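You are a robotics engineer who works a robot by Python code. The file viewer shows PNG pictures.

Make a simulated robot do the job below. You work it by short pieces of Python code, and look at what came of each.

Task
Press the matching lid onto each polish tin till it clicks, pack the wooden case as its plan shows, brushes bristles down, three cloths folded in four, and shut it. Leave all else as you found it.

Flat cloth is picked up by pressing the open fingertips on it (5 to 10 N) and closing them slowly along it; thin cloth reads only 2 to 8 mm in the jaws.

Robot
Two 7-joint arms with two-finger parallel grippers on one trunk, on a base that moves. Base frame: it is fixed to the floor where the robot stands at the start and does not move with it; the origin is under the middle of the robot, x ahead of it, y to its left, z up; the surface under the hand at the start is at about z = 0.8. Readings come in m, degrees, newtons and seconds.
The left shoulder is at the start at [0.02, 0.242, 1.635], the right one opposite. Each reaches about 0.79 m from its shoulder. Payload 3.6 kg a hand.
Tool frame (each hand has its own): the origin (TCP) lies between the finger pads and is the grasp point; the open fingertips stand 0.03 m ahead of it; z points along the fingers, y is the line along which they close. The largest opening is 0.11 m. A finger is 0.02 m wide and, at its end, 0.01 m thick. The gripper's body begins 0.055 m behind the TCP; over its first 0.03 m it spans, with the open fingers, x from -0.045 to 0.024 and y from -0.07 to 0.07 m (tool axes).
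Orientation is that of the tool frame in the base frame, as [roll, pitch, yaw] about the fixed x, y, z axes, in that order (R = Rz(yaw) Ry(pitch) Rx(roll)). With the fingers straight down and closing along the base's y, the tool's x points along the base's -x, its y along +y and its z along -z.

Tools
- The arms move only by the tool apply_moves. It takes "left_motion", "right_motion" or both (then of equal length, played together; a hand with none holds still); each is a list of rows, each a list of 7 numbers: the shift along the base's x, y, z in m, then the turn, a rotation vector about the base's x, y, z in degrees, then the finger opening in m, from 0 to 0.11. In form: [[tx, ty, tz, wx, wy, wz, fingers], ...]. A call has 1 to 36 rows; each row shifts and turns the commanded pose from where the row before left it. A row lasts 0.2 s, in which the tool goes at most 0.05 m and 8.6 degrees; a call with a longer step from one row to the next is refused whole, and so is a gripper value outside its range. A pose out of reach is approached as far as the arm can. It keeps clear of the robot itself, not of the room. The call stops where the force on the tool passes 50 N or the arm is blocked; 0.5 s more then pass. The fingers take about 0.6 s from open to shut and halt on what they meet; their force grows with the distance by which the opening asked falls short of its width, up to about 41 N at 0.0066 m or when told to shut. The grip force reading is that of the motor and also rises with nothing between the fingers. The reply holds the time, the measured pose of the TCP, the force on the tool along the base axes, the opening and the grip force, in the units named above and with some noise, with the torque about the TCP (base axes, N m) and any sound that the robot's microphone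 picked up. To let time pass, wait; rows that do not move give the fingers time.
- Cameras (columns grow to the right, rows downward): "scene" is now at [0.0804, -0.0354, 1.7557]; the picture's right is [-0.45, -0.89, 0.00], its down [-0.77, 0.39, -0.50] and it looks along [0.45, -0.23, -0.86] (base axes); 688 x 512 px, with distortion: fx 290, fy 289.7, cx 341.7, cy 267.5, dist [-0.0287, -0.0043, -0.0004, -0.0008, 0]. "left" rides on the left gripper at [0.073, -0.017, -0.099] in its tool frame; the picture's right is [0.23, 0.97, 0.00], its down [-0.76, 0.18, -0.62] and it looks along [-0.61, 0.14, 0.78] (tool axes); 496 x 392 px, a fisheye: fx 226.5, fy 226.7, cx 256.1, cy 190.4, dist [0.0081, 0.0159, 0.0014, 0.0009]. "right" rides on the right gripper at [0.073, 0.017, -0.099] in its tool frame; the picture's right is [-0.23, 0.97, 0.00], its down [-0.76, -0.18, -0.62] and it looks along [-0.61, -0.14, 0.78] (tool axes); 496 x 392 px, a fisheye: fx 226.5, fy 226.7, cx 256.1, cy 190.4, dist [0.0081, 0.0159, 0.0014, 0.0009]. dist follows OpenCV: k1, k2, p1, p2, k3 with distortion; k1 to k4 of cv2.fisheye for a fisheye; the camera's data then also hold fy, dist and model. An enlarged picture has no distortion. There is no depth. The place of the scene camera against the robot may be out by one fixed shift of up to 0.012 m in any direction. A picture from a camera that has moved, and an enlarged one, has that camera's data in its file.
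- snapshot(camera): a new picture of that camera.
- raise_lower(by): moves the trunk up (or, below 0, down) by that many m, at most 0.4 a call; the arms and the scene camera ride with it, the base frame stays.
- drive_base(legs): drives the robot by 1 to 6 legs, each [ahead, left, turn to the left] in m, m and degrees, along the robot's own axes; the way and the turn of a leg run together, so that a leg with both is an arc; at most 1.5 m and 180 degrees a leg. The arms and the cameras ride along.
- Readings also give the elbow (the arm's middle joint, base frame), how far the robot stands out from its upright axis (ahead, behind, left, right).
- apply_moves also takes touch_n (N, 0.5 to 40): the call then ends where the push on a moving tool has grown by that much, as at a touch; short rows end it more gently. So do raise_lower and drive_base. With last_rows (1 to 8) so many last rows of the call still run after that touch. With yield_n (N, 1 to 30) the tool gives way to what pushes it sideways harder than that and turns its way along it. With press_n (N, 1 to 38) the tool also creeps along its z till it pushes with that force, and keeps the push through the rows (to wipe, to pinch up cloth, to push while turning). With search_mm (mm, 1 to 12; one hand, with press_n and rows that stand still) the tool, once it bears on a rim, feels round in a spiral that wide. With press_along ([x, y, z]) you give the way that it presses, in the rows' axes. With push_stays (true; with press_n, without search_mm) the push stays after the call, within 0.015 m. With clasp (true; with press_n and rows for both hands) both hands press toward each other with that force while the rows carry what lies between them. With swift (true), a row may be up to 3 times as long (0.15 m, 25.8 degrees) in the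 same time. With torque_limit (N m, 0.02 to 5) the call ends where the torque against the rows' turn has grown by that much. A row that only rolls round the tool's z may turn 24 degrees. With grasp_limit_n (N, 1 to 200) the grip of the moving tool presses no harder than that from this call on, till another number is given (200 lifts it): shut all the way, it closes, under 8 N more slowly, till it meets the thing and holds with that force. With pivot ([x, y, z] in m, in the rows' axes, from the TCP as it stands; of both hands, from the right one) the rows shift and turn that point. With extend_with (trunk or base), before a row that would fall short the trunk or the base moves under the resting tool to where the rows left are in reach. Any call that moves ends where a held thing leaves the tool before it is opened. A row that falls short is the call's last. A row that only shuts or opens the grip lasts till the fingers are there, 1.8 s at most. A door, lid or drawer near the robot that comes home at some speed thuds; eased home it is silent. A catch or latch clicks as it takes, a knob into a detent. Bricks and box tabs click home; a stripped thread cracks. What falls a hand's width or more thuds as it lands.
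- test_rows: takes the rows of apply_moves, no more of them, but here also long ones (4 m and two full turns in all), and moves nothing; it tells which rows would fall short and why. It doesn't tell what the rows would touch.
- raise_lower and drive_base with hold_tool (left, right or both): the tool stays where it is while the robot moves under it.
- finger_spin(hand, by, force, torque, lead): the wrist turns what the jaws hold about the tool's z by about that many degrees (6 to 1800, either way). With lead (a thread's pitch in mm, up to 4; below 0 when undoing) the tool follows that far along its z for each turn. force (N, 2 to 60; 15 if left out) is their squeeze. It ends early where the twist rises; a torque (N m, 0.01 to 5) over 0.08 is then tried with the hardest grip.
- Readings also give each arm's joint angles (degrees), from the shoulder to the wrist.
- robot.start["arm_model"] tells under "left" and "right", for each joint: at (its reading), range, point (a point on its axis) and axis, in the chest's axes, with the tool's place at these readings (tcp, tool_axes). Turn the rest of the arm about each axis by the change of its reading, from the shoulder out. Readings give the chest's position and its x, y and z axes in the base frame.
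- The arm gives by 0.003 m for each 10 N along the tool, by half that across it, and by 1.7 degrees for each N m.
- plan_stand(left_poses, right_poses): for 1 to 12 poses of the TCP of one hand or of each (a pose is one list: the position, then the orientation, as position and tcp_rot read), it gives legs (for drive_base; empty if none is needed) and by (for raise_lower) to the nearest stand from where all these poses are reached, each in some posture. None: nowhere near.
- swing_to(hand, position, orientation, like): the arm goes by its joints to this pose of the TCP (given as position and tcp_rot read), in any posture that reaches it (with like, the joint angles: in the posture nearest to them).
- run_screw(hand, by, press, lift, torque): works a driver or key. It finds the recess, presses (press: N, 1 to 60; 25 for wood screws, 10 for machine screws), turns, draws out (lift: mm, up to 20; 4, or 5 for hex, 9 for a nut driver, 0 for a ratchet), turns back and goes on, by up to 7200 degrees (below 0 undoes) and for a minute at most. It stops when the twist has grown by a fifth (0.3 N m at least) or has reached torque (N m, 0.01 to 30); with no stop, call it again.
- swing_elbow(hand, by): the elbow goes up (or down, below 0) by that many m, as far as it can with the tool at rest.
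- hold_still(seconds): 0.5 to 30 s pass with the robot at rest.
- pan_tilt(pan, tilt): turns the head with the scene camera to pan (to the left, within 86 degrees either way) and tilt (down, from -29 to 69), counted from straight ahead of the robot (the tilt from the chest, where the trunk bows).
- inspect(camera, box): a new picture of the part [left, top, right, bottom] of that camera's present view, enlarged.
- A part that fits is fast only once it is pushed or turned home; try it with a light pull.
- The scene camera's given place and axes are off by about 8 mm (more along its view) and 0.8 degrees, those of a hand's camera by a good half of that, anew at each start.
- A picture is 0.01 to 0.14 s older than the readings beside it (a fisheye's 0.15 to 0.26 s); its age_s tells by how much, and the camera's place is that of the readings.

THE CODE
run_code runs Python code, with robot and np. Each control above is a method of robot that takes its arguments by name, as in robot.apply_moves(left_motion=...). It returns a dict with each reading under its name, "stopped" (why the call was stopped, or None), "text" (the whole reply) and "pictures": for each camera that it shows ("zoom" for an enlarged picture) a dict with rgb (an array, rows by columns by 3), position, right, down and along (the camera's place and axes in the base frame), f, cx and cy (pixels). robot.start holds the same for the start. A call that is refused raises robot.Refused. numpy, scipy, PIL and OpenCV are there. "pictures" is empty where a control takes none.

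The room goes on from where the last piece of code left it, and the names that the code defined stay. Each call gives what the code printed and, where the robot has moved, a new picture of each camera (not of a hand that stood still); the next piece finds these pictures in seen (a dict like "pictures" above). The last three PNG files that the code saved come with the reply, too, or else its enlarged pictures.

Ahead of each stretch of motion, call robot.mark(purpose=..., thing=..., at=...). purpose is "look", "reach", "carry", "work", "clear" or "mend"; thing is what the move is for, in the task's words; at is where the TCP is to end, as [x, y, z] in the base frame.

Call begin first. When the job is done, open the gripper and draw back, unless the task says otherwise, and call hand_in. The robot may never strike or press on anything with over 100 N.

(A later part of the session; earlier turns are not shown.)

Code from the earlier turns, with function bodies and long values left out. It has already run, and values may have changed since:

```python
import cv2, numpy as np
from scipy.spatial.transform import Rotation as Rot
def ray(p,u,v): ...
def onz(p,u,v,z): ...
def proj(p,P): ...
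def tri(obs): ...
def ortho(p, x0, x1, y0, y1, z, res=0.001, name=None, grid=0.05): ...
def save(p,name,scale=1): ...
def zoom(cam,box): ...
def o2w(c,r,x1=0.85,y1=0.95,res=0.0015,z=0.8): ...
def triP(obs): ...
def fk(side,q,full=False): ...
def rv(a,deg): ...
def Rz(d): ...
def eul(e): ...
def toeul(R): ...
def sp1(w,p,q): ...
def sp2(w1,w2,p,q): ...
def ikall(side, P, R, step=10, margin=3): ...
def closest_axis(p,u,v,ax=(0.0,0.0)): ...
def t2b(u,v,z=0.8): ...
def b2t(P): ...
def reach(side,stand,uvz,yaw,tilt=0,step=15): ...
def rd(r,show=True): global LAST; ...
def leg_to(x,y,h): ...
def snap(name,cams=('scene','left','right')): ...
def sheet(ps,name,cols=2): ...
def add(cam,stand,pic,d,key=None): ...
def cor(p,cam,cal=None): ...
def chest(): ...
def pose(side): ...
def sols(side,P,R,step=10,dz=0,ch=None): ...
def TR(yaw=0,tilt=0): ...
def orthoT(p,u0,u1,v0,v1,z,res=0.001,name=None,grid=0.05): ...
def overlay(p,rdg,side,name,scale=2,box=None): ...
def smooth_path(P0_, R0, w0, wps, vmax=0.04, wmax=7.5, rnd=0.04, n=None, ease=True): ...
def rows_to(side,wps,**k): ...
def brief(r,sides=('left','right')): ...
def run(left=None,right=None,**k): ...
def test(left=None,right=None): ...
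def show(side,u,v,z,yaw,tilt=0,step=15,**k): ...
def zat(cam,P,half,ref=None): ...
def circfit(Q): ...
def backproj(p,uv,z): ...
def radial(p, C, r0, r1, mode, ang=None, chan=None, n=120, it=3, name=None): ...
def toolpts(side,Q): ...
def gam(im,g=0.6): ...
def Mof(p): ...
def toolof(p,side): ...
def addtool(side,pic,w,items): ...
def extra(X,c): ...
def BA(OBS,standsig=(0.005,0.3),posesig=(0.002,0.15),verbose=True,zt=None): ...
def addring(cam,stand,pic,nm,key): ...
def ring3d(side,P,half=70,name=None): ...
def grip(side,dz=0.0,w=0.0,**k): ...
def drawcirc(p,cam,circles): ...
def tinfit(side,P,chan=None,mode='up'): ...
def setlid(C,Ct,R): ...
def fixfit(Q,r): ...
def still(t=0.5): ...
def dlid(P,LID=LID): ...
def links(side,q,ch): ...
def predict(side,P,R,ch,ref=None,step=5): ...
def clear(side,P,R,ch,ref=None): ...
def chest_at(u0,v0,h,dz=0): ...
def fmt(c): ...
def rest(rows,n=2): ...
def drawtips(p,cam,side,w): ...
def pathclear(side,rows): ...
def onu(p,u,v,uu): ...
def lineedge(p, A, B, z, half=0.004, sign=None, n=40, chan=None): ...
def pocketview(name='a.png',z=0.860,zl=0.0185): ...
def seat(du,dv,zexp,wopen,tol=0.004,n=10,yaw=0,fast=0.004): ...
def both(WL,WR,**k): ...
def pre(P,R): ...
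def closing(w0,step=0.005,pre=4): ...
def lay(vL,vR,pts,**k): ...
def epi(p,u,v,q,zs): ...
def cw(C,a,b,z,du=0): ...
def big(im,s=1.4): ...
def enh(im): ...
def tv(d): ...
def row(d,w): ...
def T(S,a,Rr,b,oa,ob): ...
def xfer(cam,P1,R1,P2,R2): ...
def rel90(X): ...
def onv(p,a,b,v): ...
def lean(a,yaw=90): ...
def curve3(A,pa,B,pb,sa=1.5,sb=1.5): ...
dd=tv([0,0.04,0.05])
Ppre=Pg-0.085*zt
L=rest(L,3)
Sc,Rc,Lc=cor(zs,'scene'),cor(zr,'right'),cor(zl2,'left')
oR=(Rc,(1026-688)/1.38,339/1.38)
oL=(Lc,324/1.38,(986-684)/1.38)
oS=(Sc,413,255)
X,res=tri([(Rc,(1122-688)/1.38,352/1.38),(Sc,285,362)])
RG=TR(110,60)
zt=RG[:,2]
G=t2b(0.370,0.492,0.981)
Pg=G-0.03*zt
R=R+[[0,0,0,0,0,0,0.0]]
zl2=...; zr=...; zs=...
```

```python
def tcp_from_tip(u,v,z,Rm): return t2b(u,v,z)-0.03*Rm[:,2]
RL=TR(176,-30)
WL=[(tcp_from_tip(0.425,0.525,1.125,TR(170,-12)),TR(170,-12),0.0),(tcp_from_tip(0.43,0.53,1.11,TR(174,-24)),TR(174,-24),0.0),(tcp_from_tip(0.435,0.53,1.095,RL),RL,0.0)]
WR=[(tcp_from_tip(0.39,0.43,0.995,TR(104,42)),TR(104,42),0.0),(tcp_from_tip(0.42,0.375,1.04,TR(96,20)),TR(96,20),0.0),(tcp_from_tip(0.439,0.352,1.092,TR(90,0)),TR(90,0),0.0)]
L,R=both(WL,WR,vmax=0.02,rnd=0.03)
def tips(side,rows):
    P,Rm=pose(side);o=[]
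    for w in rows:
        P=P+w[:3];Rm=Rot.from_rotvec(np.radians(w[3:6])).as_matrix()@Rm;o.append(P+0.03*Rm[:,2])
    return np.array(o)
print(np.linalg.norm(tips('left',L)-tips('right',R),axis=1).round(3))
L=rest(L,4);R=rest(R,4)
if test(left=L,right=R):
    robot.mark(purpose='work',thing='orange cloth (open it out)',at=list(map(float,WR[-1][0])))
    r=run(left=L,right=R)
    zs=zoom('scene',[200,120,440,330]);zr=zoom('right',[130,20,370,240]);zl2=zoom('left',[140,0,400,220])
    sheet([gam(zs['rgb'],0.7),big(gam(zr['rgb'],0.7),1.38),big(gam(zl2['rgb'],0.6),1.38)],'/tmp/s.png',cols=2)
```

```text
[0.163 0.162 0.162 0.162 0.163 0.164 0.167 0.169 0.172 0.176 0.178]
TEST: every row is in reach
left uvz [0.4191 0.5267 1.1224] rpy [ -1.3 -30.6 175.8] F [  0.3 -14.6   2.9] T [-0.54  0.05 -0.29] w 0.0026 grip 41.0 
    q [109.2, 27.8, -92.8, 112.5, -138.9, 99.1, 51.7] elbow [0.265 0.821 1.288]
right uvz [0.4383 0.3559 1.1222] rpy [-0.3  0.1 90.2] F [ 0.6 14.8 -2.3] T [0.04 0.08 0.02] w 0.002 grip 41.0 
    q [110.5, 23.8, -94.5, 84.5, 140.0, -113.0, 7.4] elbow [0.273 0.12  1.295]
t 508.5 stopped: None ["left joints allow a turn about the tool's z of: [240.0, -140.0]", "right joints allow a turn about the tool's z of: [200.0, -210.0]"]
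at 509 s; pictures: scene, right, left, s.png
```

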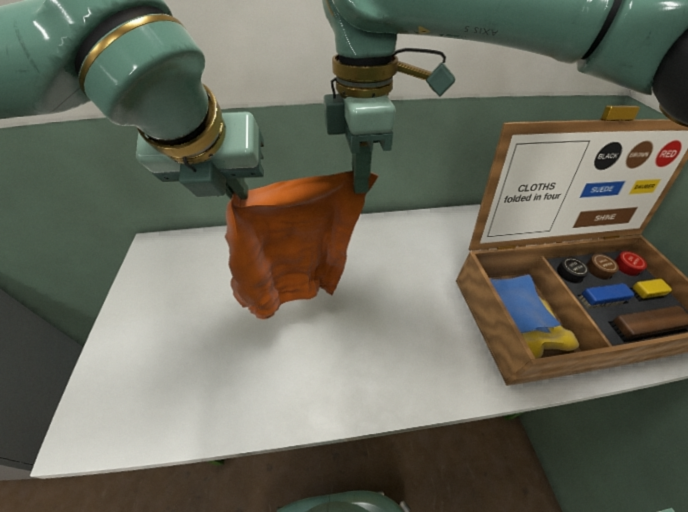

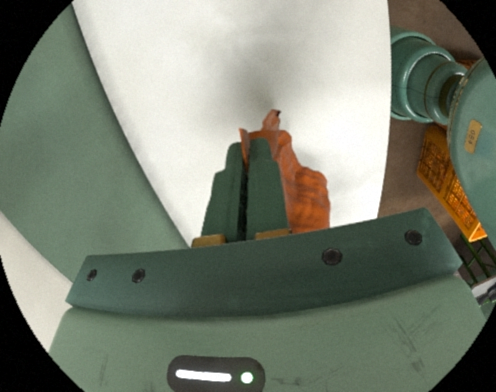

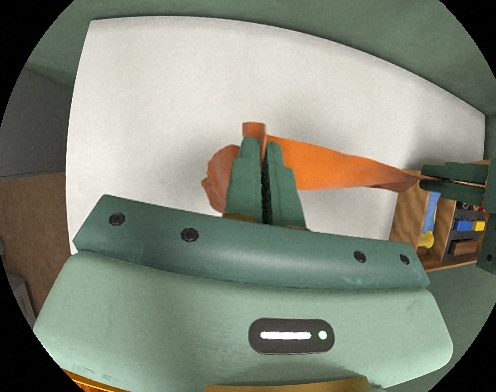

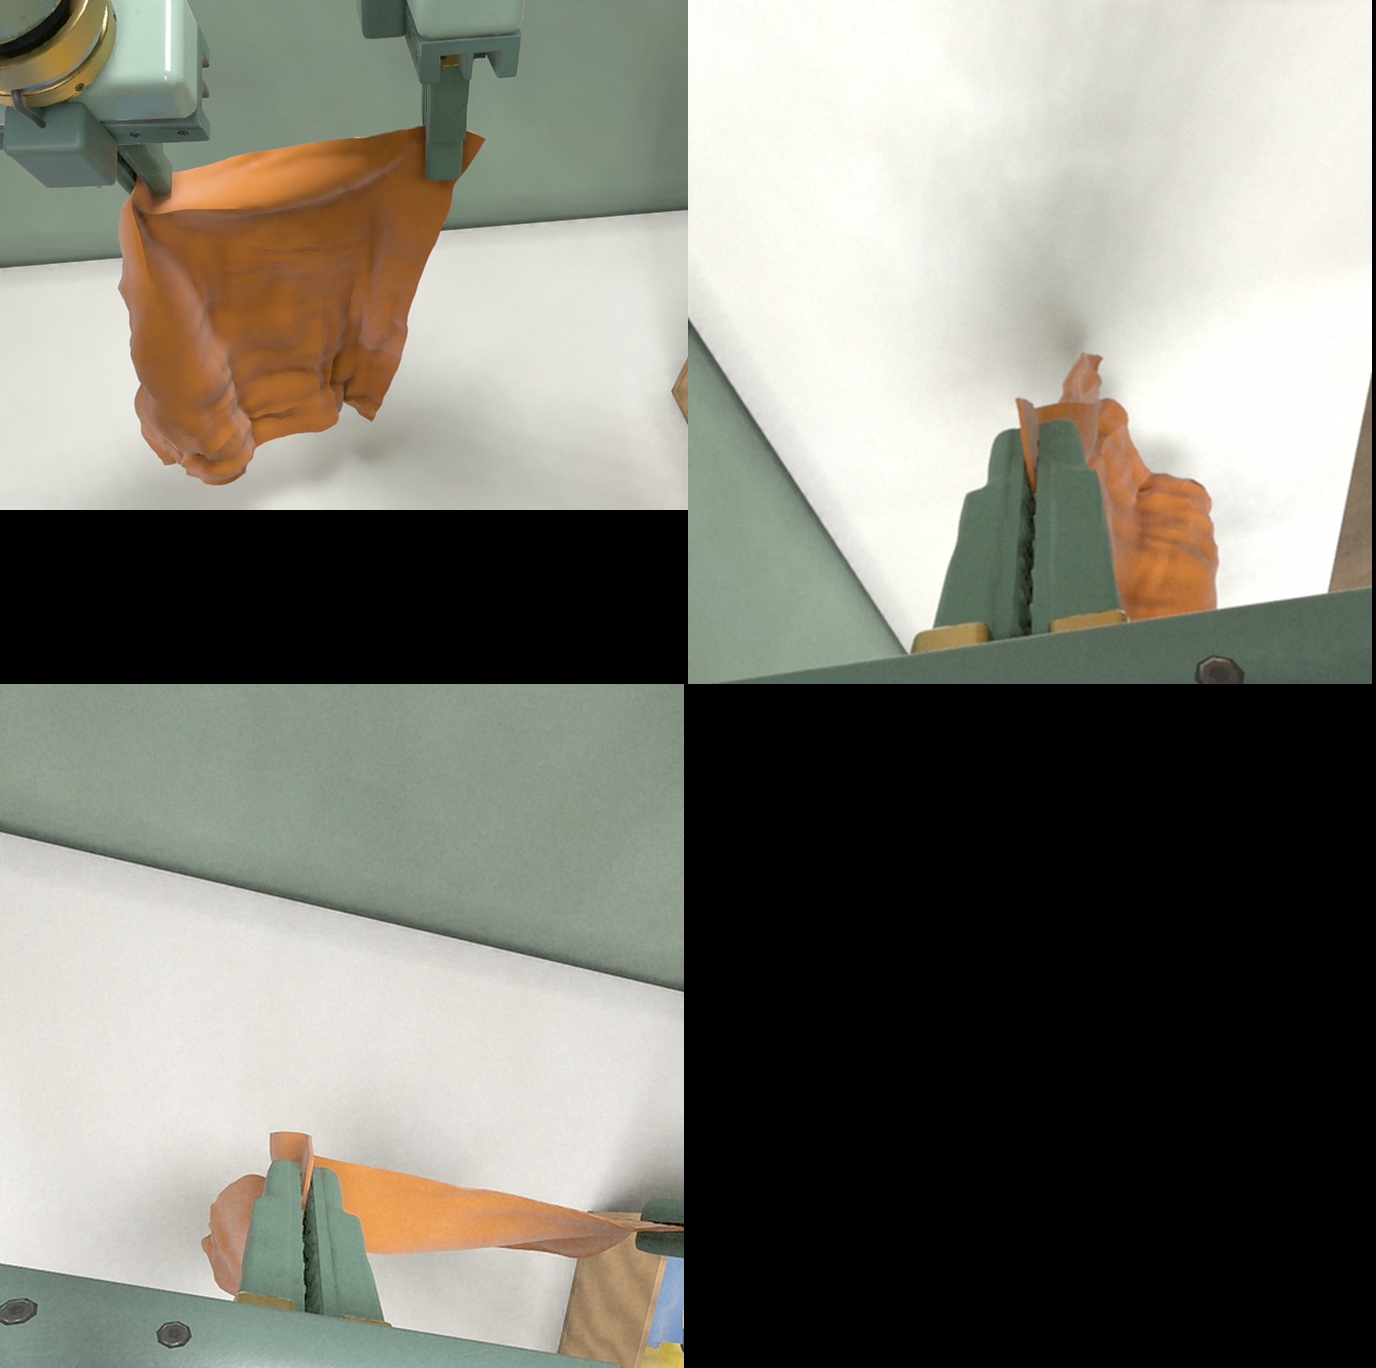

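```python
pts=[(0.45,1.085),(0.495,1.055),(0.45,0.995),(0.38,0.925),(0.315,0.865),(0.28,0.832),(0.268,0.817)]
tl=[-32,-38,-40,-40,-38,-35,-35]
WL=[(tcp_from_tip(u,0.524,z,TR(178,t)),TR(178,t),0.0) for (u,z),t in zip(pts,tl)]
WR=[(tcp_from_tip(u+0.004,0.363,z+0.002,TR(90,0)),TR(90,0),0.0) for u,z in pts]
L,R=both(WL,WR,vmax=0.022,rnd=0.02)
print(np.linalg.norm(tips('left',L)-tips('right',R),axis=1).round(3))
L=rest(L,2);R=rest(R,2)
print(len(L),pathclear('right',R).min(0))
if test(left=L,right=R):
    robot.mark(purpose='work',thing='orange cloth (lay it flat)',at=list(map(float,WL[-1][0])))
    r=run(left=L,right=R)
    z2=zoom('scene',[200,230,460,423]);save(z2,'/tmp/z.png')
```

```text
[0.164 0.161 0.161 0.161 0.161 0.161 0.161 0.161 0.161 0.161 0.161 0.161 0.161 0.161 0.161 0.161 0.161 0.161 0.161 0.161]
min clear lid/back/right [0.158 0.18  0.382] rows [ 4  3 18] unreach 0
22 [0.158 0.18  0.382]
TEST: left hand would fall short: row 17, 19 (row 17: joint 3, 5 at its end (1 is at the shoulder); short by 0.023 m and 1.0 degrees; another posture of the arm reaches the last pose; with extend_with the robot looks for a place from which the rows are in reach)
at 510 s; pictures: scene
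```

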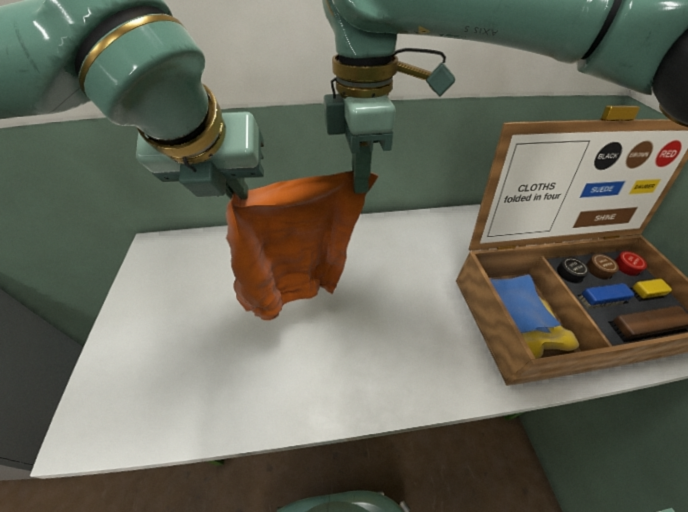

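```python
tl=[-31,-33,-30,-22,-13,-7,-5]
WL=[(tcp_from_tip(u,0.521,z,TR(178,t)),TR(178,t),0.0) for (u,z),t in zip(pts,tl)]
WR=[(tcp_from_tip(u+0.004,0.366,z+0.002,TR(90,0)),TR(90,0),0.0) for u,z in pts]
L,R=both(WL,WR,vmax=0.022,rnd=0.02)
L=rest(L,2);R=rest(R,2)
if test(left=L,right=R):
    robot.mark(purpose='work',thing='orange cloth (lay it flat)',at=list(map(float,WL[-1][0])))
    r=run(left=L,right=R)
    z2=zoom('scene',[200,230,460,423]);save(z2,'/tmp/z.png')
```

```text
TEST: every row is in reach
left uvz [0.2655 0.524  0.8464] rpy [  0.9  -4.7 178. ] F [ 0.4 -5.3  2.2] T [-0.22  0.05 -0.05] w 0.0026 grip 40.8 
    q [77.0, 23.1, -107.2, 114.7, -149.8, 92.7, 69.0] elbow [0.26  0.799 1.118]
right uvz [0.2736 0.3625 0.8485] rpy [ 0.2 -0.3 89.8] F [ 0.6  5.2 -1.1] T [-0.01  0.08  0.03] w 0.002 grip 41.1 
    q [78.7, 29.5, -107.1, 114.7, 89.9, -88.6, 27.6] elbow [0.253 0.089 1.13 ]
t 514.8 stopped: None ["left joints allow a turn about the tool's z of: [280.0, -110.0]", "right joints allow a turn about the tool's z of: [140.0, -200.0]"]
at 515 s; pictures: scene, right, left, z.png
```

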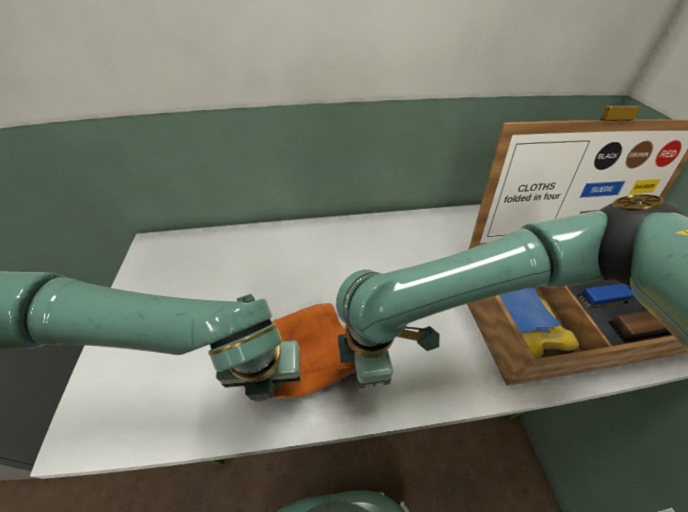

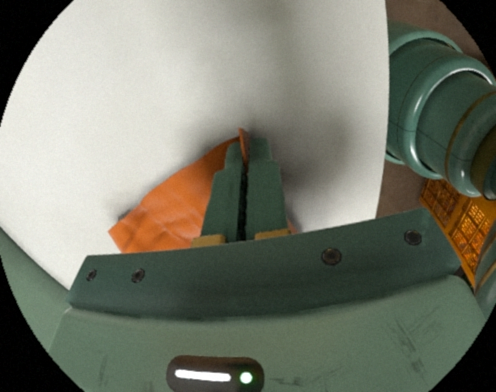

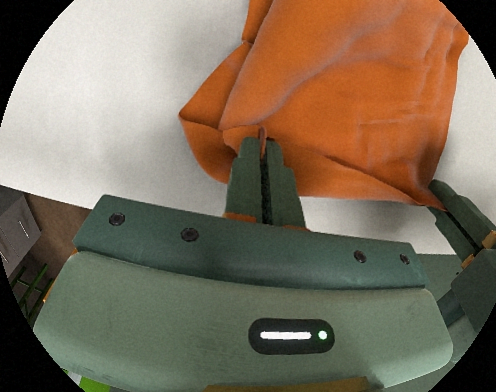

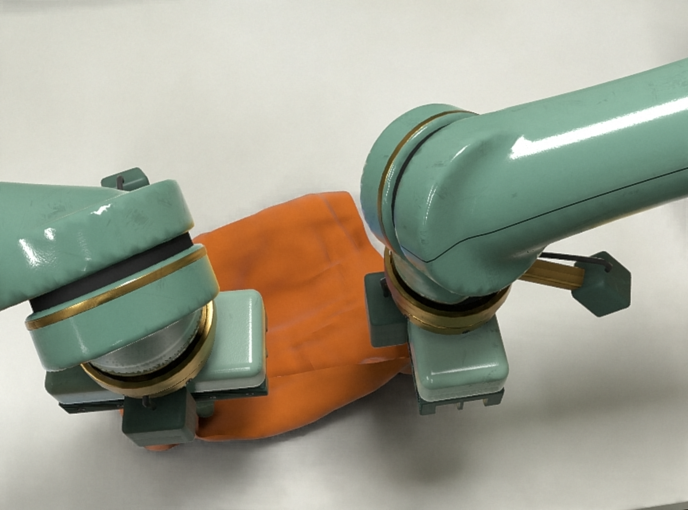

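```python
ps={c:robot.snapshot(camera=c)['pictures'][c] for c in ['left','right']}
for c in ps:
    q=cor(ps[c],c);q['rgb']=gam(q['rgb'],0.8)
    orthoT(q,0.18,0.52,0.30,0.66,0.804+0.004*(c=='right'),res=0.0005,name=f'/tmp/o_{c}.png',grid=0.02)
orthoT(cor(z2,'scene'),0.18,0.52,0.30,0.66,0.804,res=0.0005,name='/tmp/o_s.png',grid=0.02)
```

```text
at 515 s; pictures: o_left.png, o_right.png, o_s.png
```

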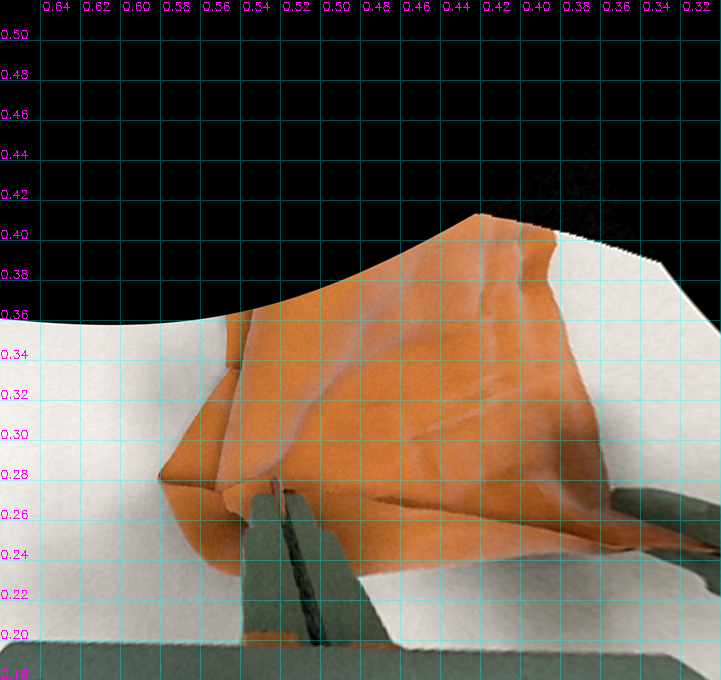

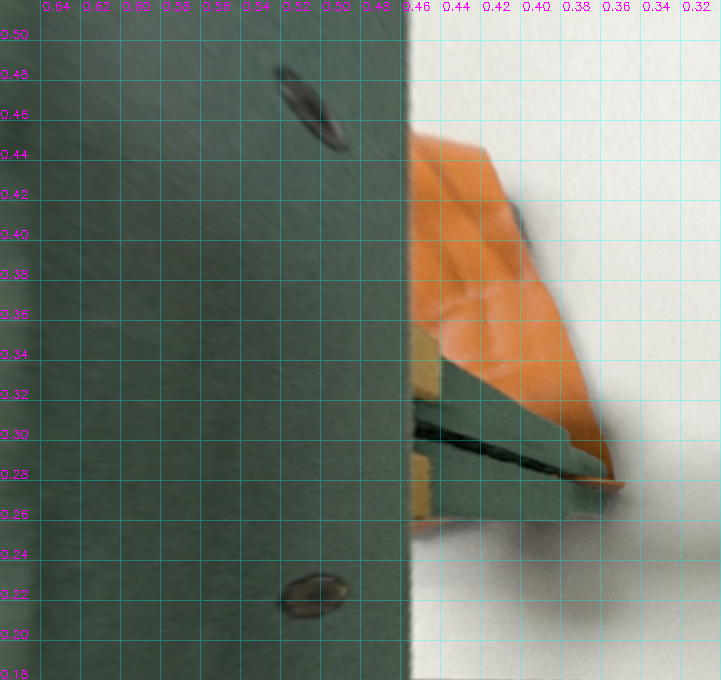

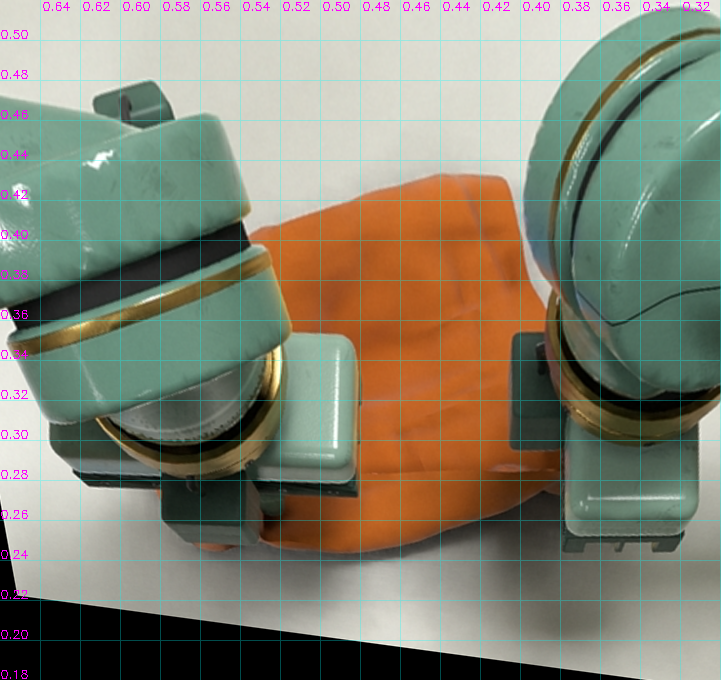

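```python
PL1,RL1=pose('left');PR1,RR1=pose('right')
RLs=TR(270,75)
WL=[(PL1+tv([0,0.005,0.03]),None,0.04),(t2b(0.31,0.60,0.97),TR(225,15),0.056),(t2b(0.38,0.60,0.98),RLs,0.056)]
WR=[(PR1+tv([0.005,0,0.02]),None,0.0),(t2b(0.34,0.36,1.0),TR(90,-5),0.0),(t2b(0.39,0.37,1.17),TR(90,-15),0.0)]
L,R=both(WL,WR,vmax=0.026,rnd=0.03)
L=[[0,0,0,0,0,0,0.03]]+[r_[:6]+[max(r_[6],0.03)] for r_ in L];R=[[0,0,0,0,0,0,0.0]]+R
L=rest(L,3);R=rest(R,3)
print(len(L),test(left=L,right=R),pathclear('right',R).min(0))
print(clear('left',WL[-1][0],RLs,chest()))
ps=robot.snapshot(camera='scene')['pictures']['scene'];Sc=cor(ps,'scene')
print([ (z,b2t(onz(Sc,5,290,z)).round(2).tolist(),b2t(onz(Sc,80,345,z)).round(2).tolist()) for z in(0.5,0.7,0.9)])
```

```text
TEST: every row is in reach
min clear lid/back/right [0.183 0.282 0.382] rows [11 19  1] unreach 0
23 True [0.183 0.282 0.382]
{'q': array([  85.,   54., -111.,   94.,  -15.,   52.,   50.]), 'elbow': array([0.18, 0.94, 1.17]), 'lid': np.float64(0.535), 'back': np.float64(0.292), 'right': np.float64(0.994)}
[(0.5, [0.84, 1.59, 0.5], [0.58, 1.2, 0.5]), (0.7, [0.66, 1.31, 0.7], [0.46, 1.01, 0.7]), (0.9, [0.48, 1.04, 0.9], [0.34, 0.83, 0.9])]
at 515 s; pictures: scene
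```

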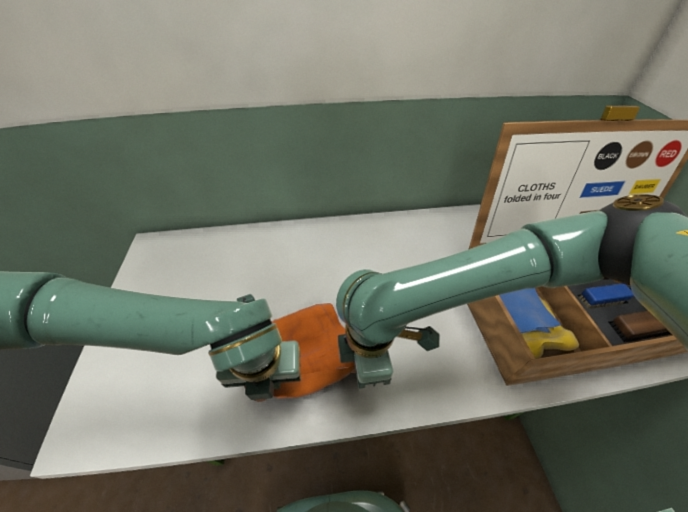

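```python
robot.mark(purpose='mend',thing='orange cloth (take its corner anew)',at=list(map(float,WL[-1][0])))
r=run(left=L,right=R);r=still(1.0)
zs=zoom('scene',[260,130,420,340]);zr=zoom('right',[130,20,370,240]);zl2=zoom('left',[130,20,390,260])
sheet([gam(zs['rgb'],0.7),big(gam(zr['rgb'],0.7),1.38),big(gam(zl2['rgb'],0.6),1.38)],'/tmp/s.png',cols=2)
```

```text
left uvz [0.3801 0.6018 0.9785] rpy [  1.6  75.2 -88.9] F [0.7 0.4 0.2] T [ 0.01  0.02 -0.08] w 0.0554 grip 0.1 
    q [41.3, 48.0, -47.5, 93.7, -68.9, 68.9, 78.7] elbow [0.127 0.919 1.052]
right uvz [0.3887 0.3703 1.1695] rpy [  0.  -15.   90.4] F [ 0.2 -0.2  0. ] T [0.03 0.06 0.02] w 0.002 grip 41.3 
    q [124.8, 15.8, -104.4, 88.9, 154.3, -122.8, 20.4] elbow [0.258 0.161 1.365]
t 520.6 stopped: None ["left joints allow a turn about the tool's z of: [250.0, -100.0]", "right joints allow a turn about the tool's z of: [180.0, -220.0]"]
at 522 s; pictures: scene, right, left, s.png
```

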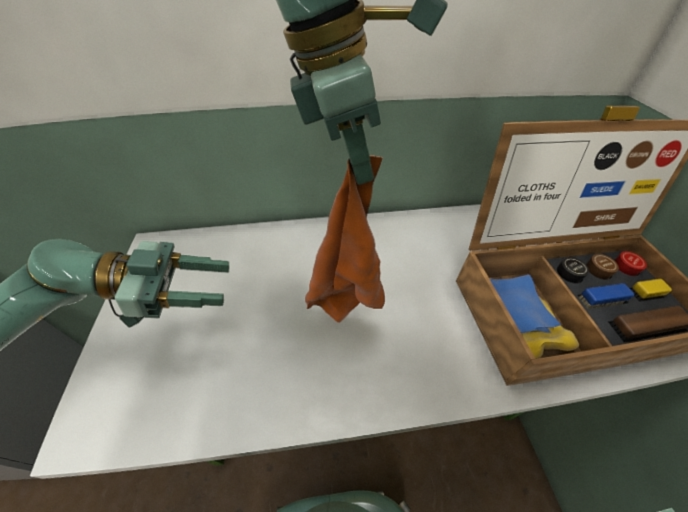

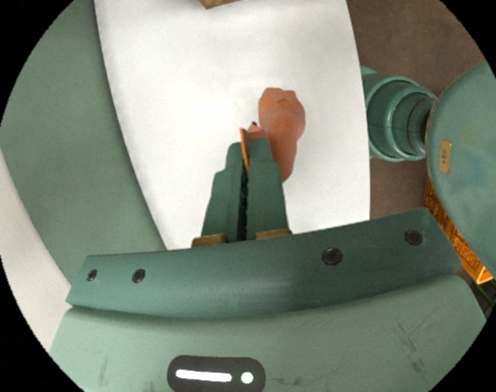

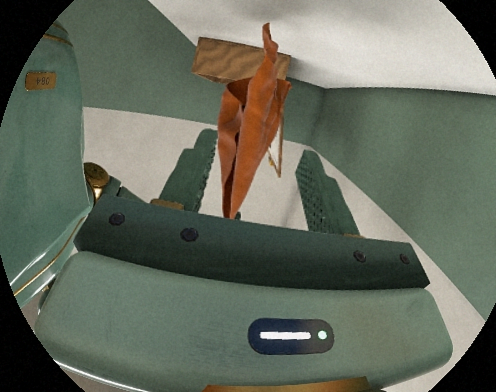

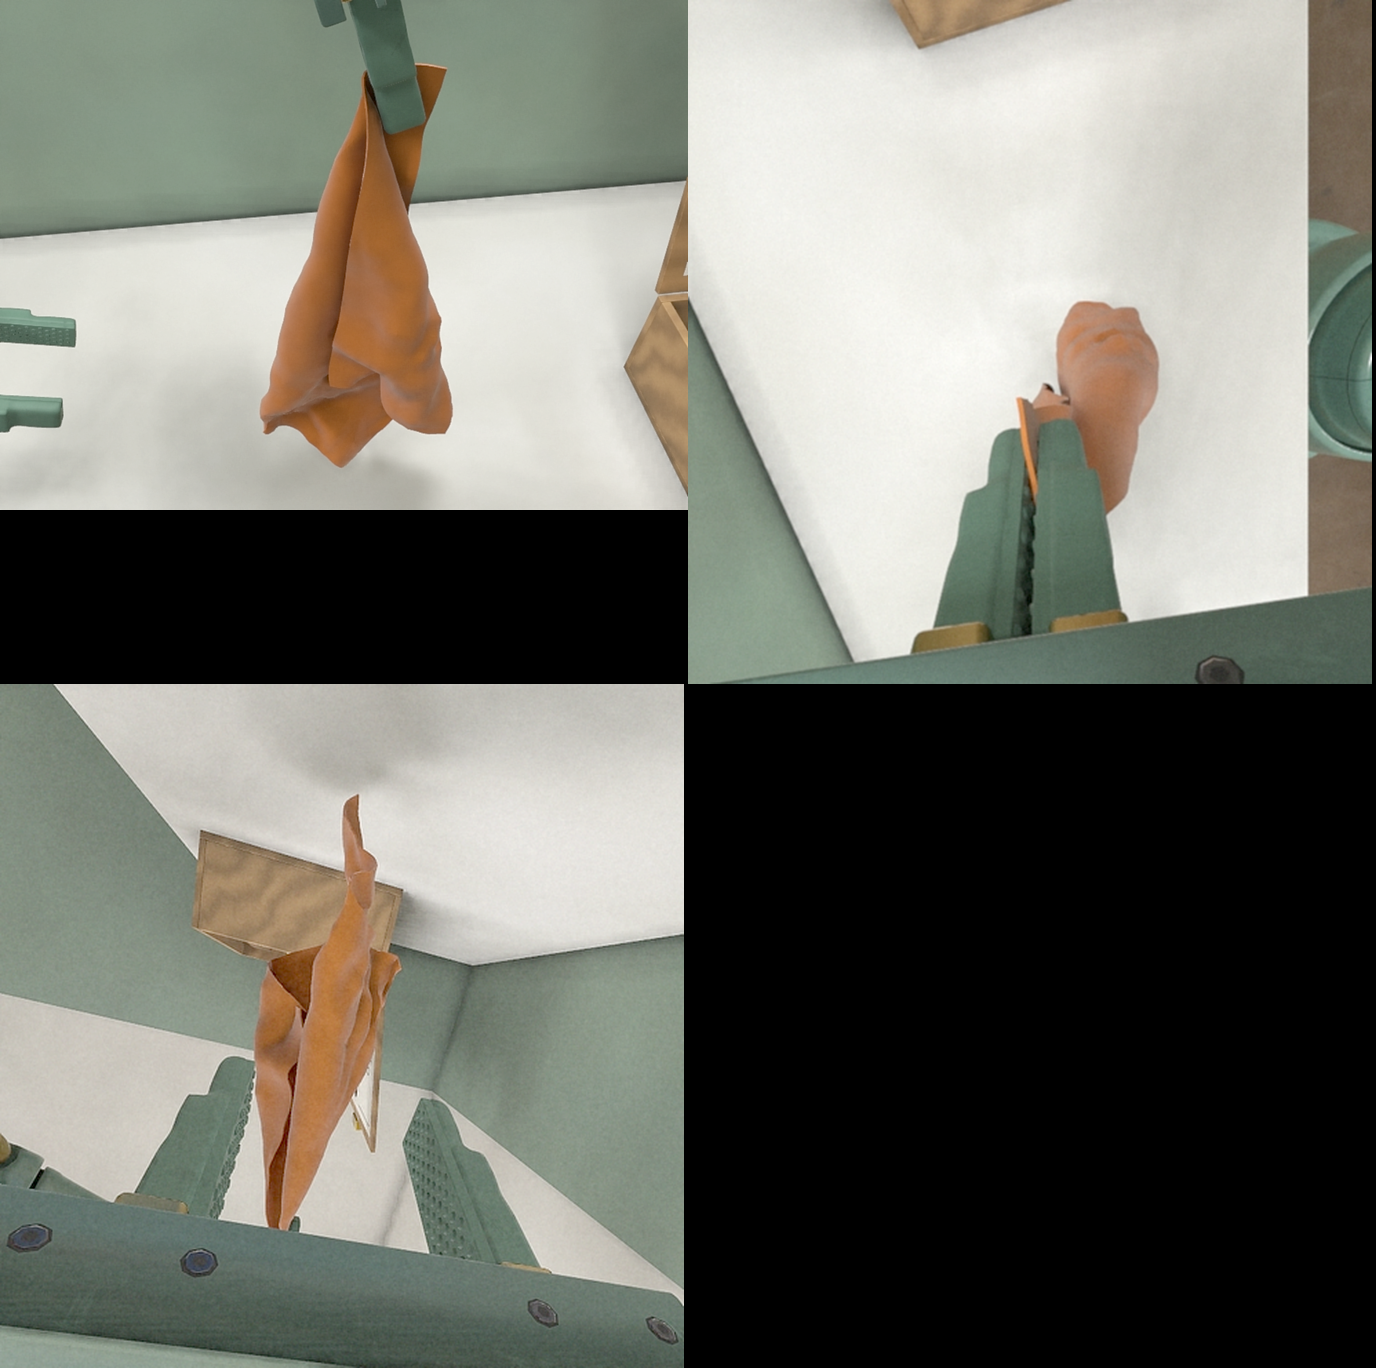

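```python
zs=zoom('scene',[298,240,392,330]);zl2=zoom('left',[200,50,310,160])
sheet([big(gam(zs['rgb'],0.6),1.5),big(gam(zl2['rgb'],0.6),1.5)],'/tmp/s.png',cols=1)
```

```text
at 522 s; pictures: s.png
```

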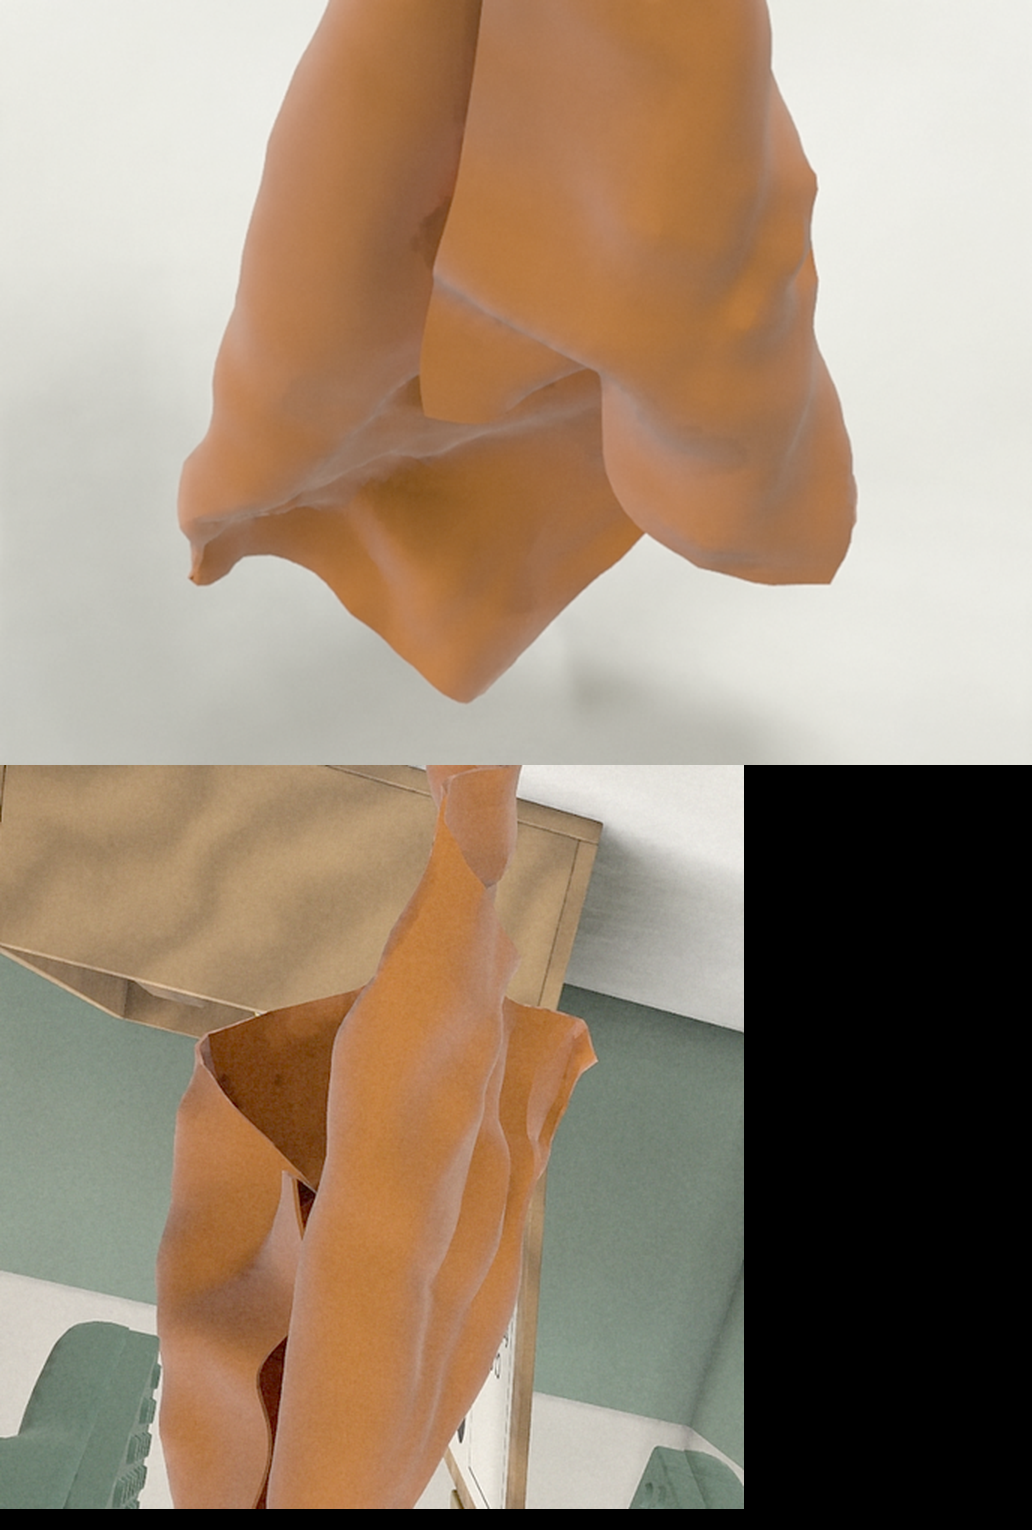

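```python
import io,contextlib
def qtest(**k):
    with contextlib.redirect_stdout(io.StringIO()) as f: ok=test(**k)
    return ok,f.getvalue()[:170]
for yaw,tl,P in [(100,-50,(0.45,0.33,1.14)),(120,-55,(0.47,0.33,1.14)),(135,-55,(0.49,0.33,1.14)),(135,-65,(0.51,0.32,1.13)),(150,-60,(0.51,0.32,1.13))]:
    R=rows_to('right',[(t2b(*P),TR(yaw,tl),0.0)],vmax=0.025)
    c=clear('right',t2b(*P),TR(yaw,tl),chest())
    print(yaw,tl,len(R),qtest(right=R),c)
```

```text
100 -50 7 (True, 'TEST: every row is in reach\n') {'q': array([ 116.,    3., -112.,   75.,  156., -160.,   32.]), 'elbow': array([0.28, 0.23, 1.32]), 'lid': np.float64(0.259), 'back': np.float64(0.227), 'right': np.float64(0.511)}
120 -55 8 (True, 'TEST: every row is in reach\n') {'q': array([ 111.,    9., -105.,   86.,  134., -158.,   17.]), 'elbow': array([0.29, 0.2 , 1.3 ]), 'lid': np.float64(0.236), 'back': np.float64(0.226), 'right': np.float64(0.5)}
135 -55 10 (True, 'TEST: every row is in reach\n') {'q': array([ 100.,   15.,  -90.,   93.,  114., -161.,    1.]), 'elbow': array([0.29, 0.16, 1.24]), 'lid': np.float64(0.196), 'back': np.float64(0.222), 'right': np.float64(0.465)}
135 -65 11 (True, 'TEST: every row is in reach\n') {'q': array([  95.,   15.,  -91.,   91.,  101., -162.,   -2.]), 'elbow': array([0.29, 0.17, 1.22]), 'lid': np.float64(0.187), 'back': np.float64(0.208), 'right': np.float64(0.469)}
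150 -60 11 (True, 'TEST: every row is in reach\n') {'q': array([  95.,   23.,  -88.,  101.,   81., -136.,  -30.]), 'elbow': array([0.28, 0.13, 1.22]), 'lid': np.float64(0.187), 'back': np.float64(0.224), 'right': np.float64(0.426)}
at 522 s; pictures: scene
```

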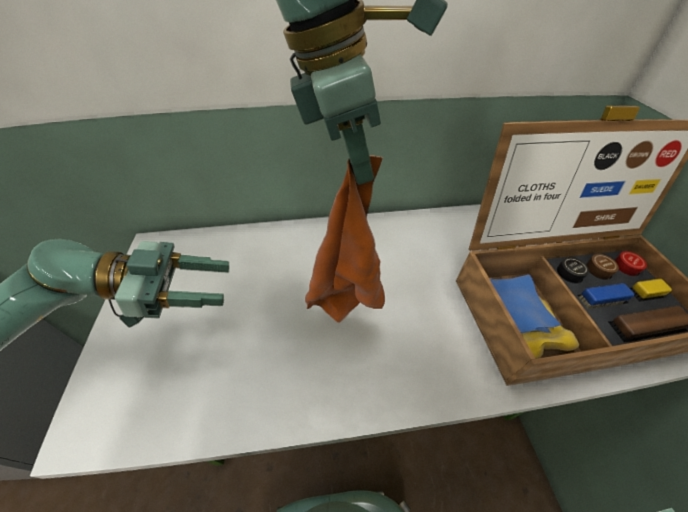

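```python
R=rest(rows_to('right',[(t2b(0.465,0.335,1.16),TR(120,-60),0.0)],vmax=0.025),3)
if test(right=R):
    robot.mark(purpose='mend',thing='orange cloth (let its free corner swing clear)',at=list(map(float,t2b(0.465,0.335,1.16))))
    r=run(right=R);r=still(1.5)
    zs=zat('scene',t2b(0.47,0.33,0.97),75);zr=zoom('right',[130,20,370,240]);zl2=zat('left',t2b(0.47,0.33,0.97),75)
    sheet([gam(zs['rgb'],0.7),big(gam(zr['rgb'],0.7),1.38),big(gam(zl2['rgb'],0.6),1.38)],'/tmp/s.png',cols=2)
```

```text
TEST: every row is in reach
right uvz [0.4656 0.3355 1.1612] rpy [  0.  -59.6 119.7] F [ 0.1 -1.6 -0.1] T [0.11 0.01 0.01] w 0.002 grip 41.5 
    q [123.1, 3.0, -118.2, 86.4, 131.7, -141.4, 7.0] elbow [0.269 0.228 1.352]
t 524.3 stopped: None ["right joints allow a turn about the tool's z of: [190.0, -190.0]"]
at 527 s; pictures: scene, right, s.png
```

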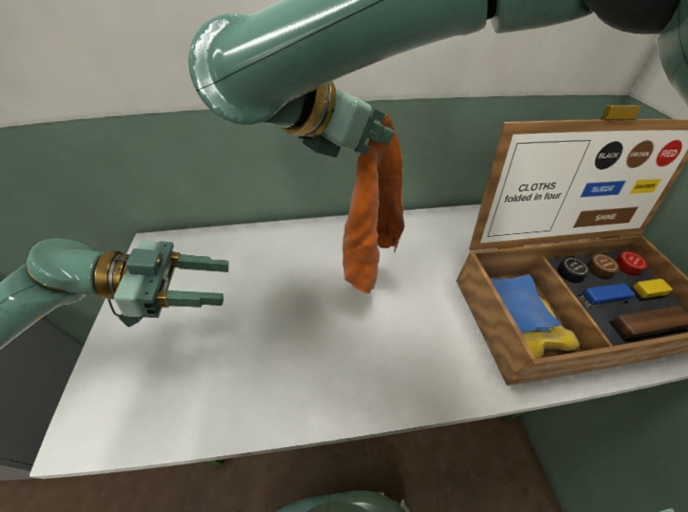

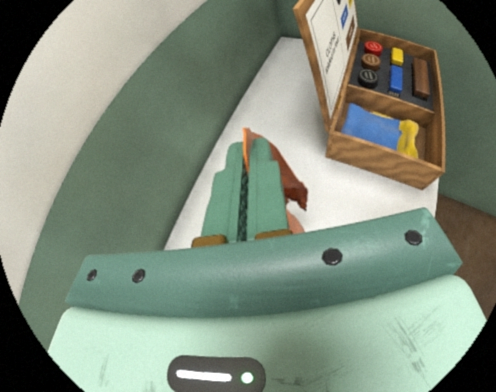

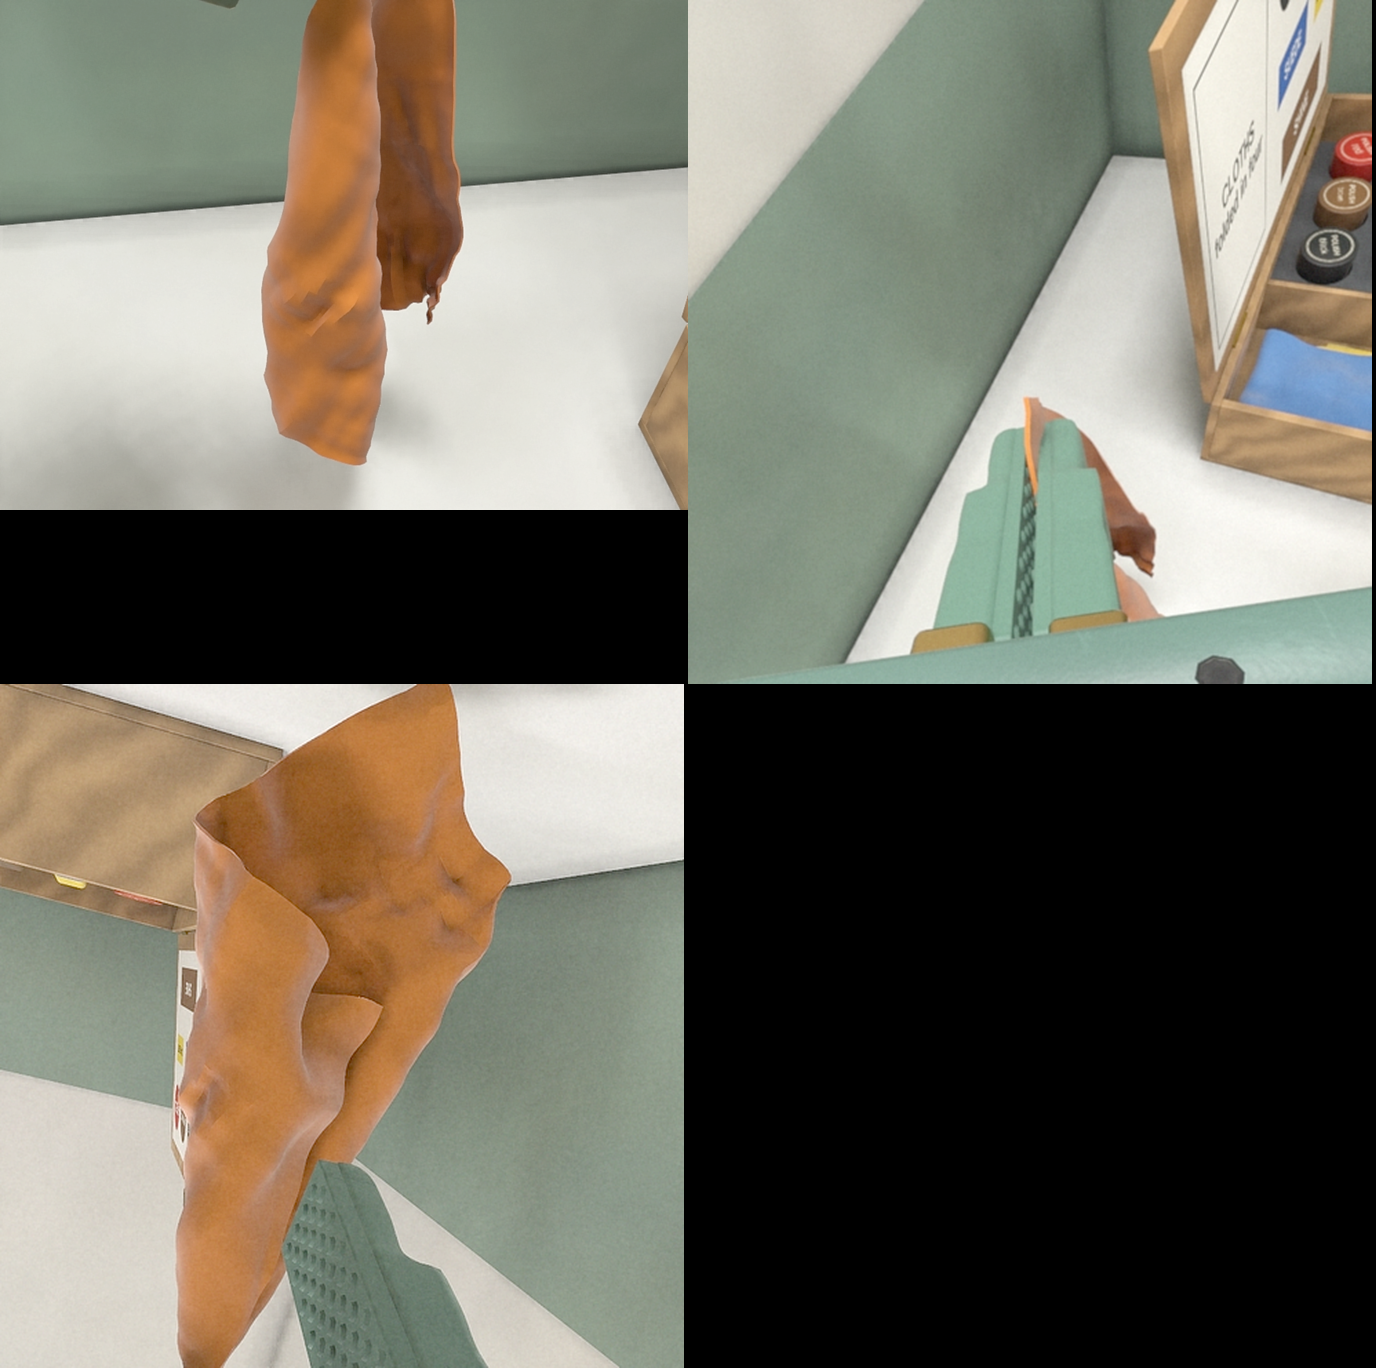

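```python
zs=zoom('scene',[335,170,425,300]);zr=zoom('right',[250,150,340,240])
sheet([big(gam(zs['rgb'],0.55),1.5),big(gam(zr['rgb'],0.6),1.5)],'/tmp/s.png',cols=1)
print(zs['rgb'].shape)
```

```text
(510, 688, 3)
at 528 s; pictures: s.png
```

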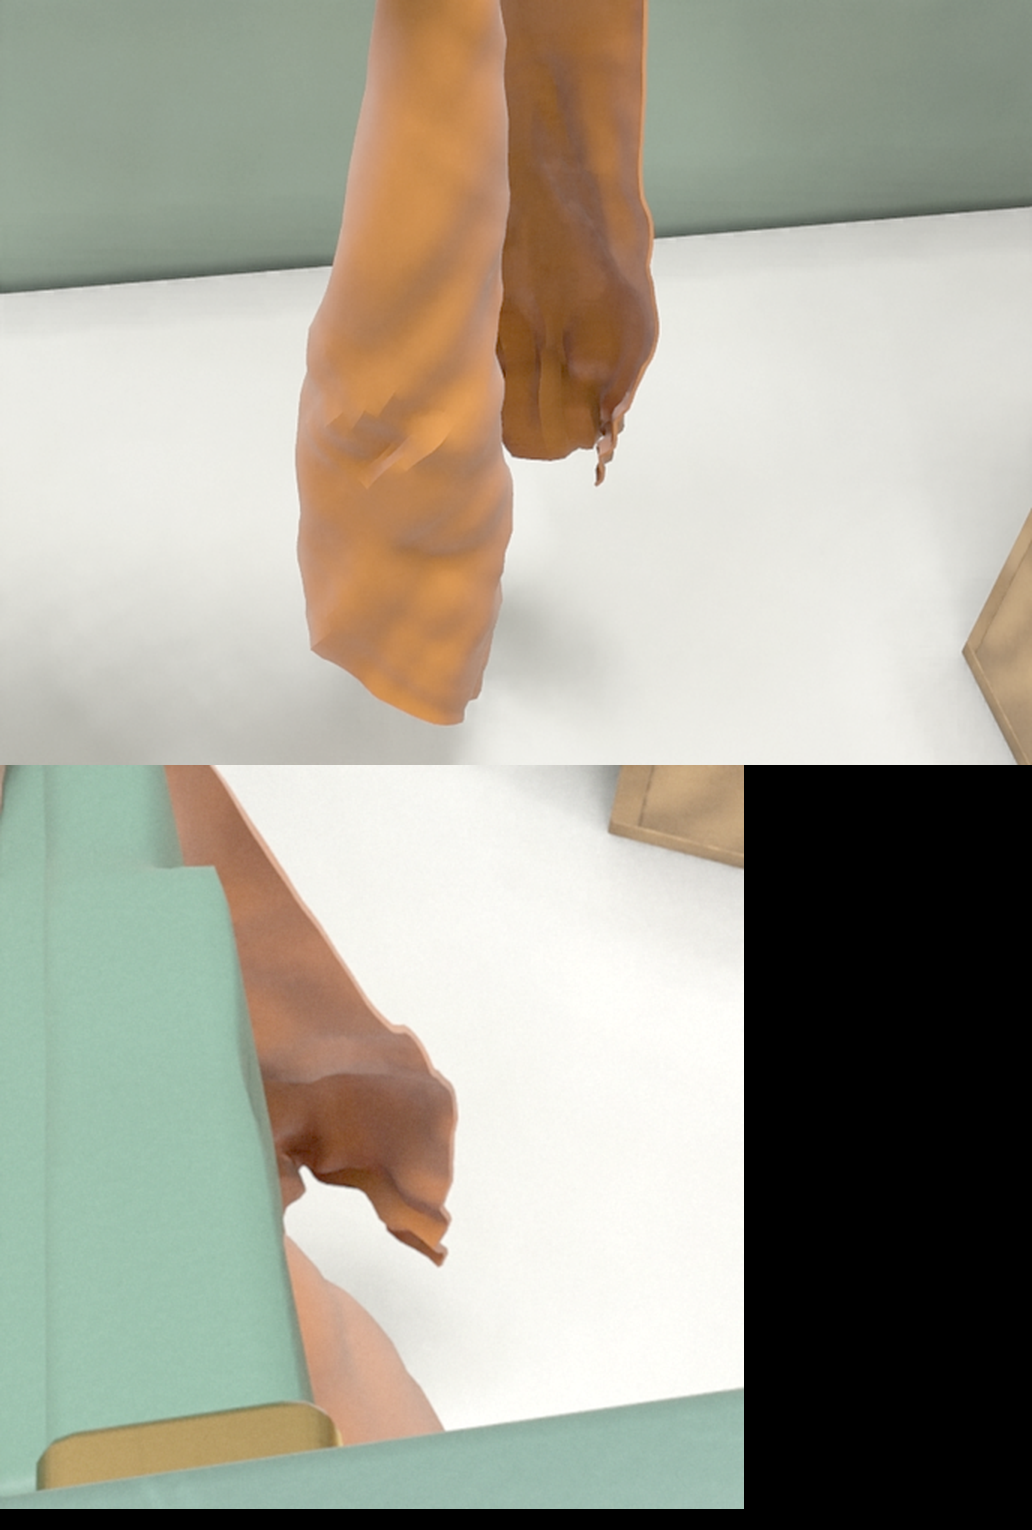

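```python
Sc,Rc,Lc=cor(zs,'scene'),cor(zr,'right'),cor(zl2,'left')
def T2(a,b): 
    X,res=tri([(Sc,a[0]/1.5,a[1]/1.5),(Rc,b[0]/1.5,(b[1]-765)/1.5)]);return b2t(X).round(3),round(res[0],4)
print('C4',T2((598,486),(440,1265)))
print('edge',T2((625,410),(448,1205)),T2((658,335),(456,1100)),T2((645,205),(400,1025)))
print('bottom notch',T2((600,438),(302,1168)))
X,res=tri([(Sc,450/1.5,722/1.5),(Lc,197/1.38,(822-684)/1.38)]);print('near lobe',b2t(X).round(3),res.round(4))
X,res=tri([(Sc,312/1.5,650/1.5),(Lc,245/1.38,(870-684)/1.38)]);print('near lobe left',b2t(X).round(3),res.round(4))
X,res=tri([(Sc,505/1.5,452/1.5),(Lc,510/1.38,(880-684)/1.38)]);print('far lobe',b2t(X).round(3),res.round(4))
print(b2t(pose('right')[0]+0.03*pose('right')[1][:,2]))
```

```text
C4 (array([0.451, 0.28 , 0.925]), np.float64(0.0007))
edge (array([0.451, 0.277, 0.959]), np.float64(0.0015)) (array([0.453, 0.27 , 0.988]), np.float64(0.0003)) (array([0.46 , 0.278, 1.033]), np.float64(0.0006))
bottom notch (array([0.485, 0.268, 0.912]), np.float64(0.0002))
near lobe [0.395 0.338 0.883] [0.0019 0.0019]
near lobe left [0.414 0.38  0.9  ] [0.0004 0.0004]
far lobe [0.544 0.287 0.86 ] [0.0081 0.0081]
[0.4783 0.3129 1.1459]
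at 528 s; pictures: none, as the robot has not moved
```

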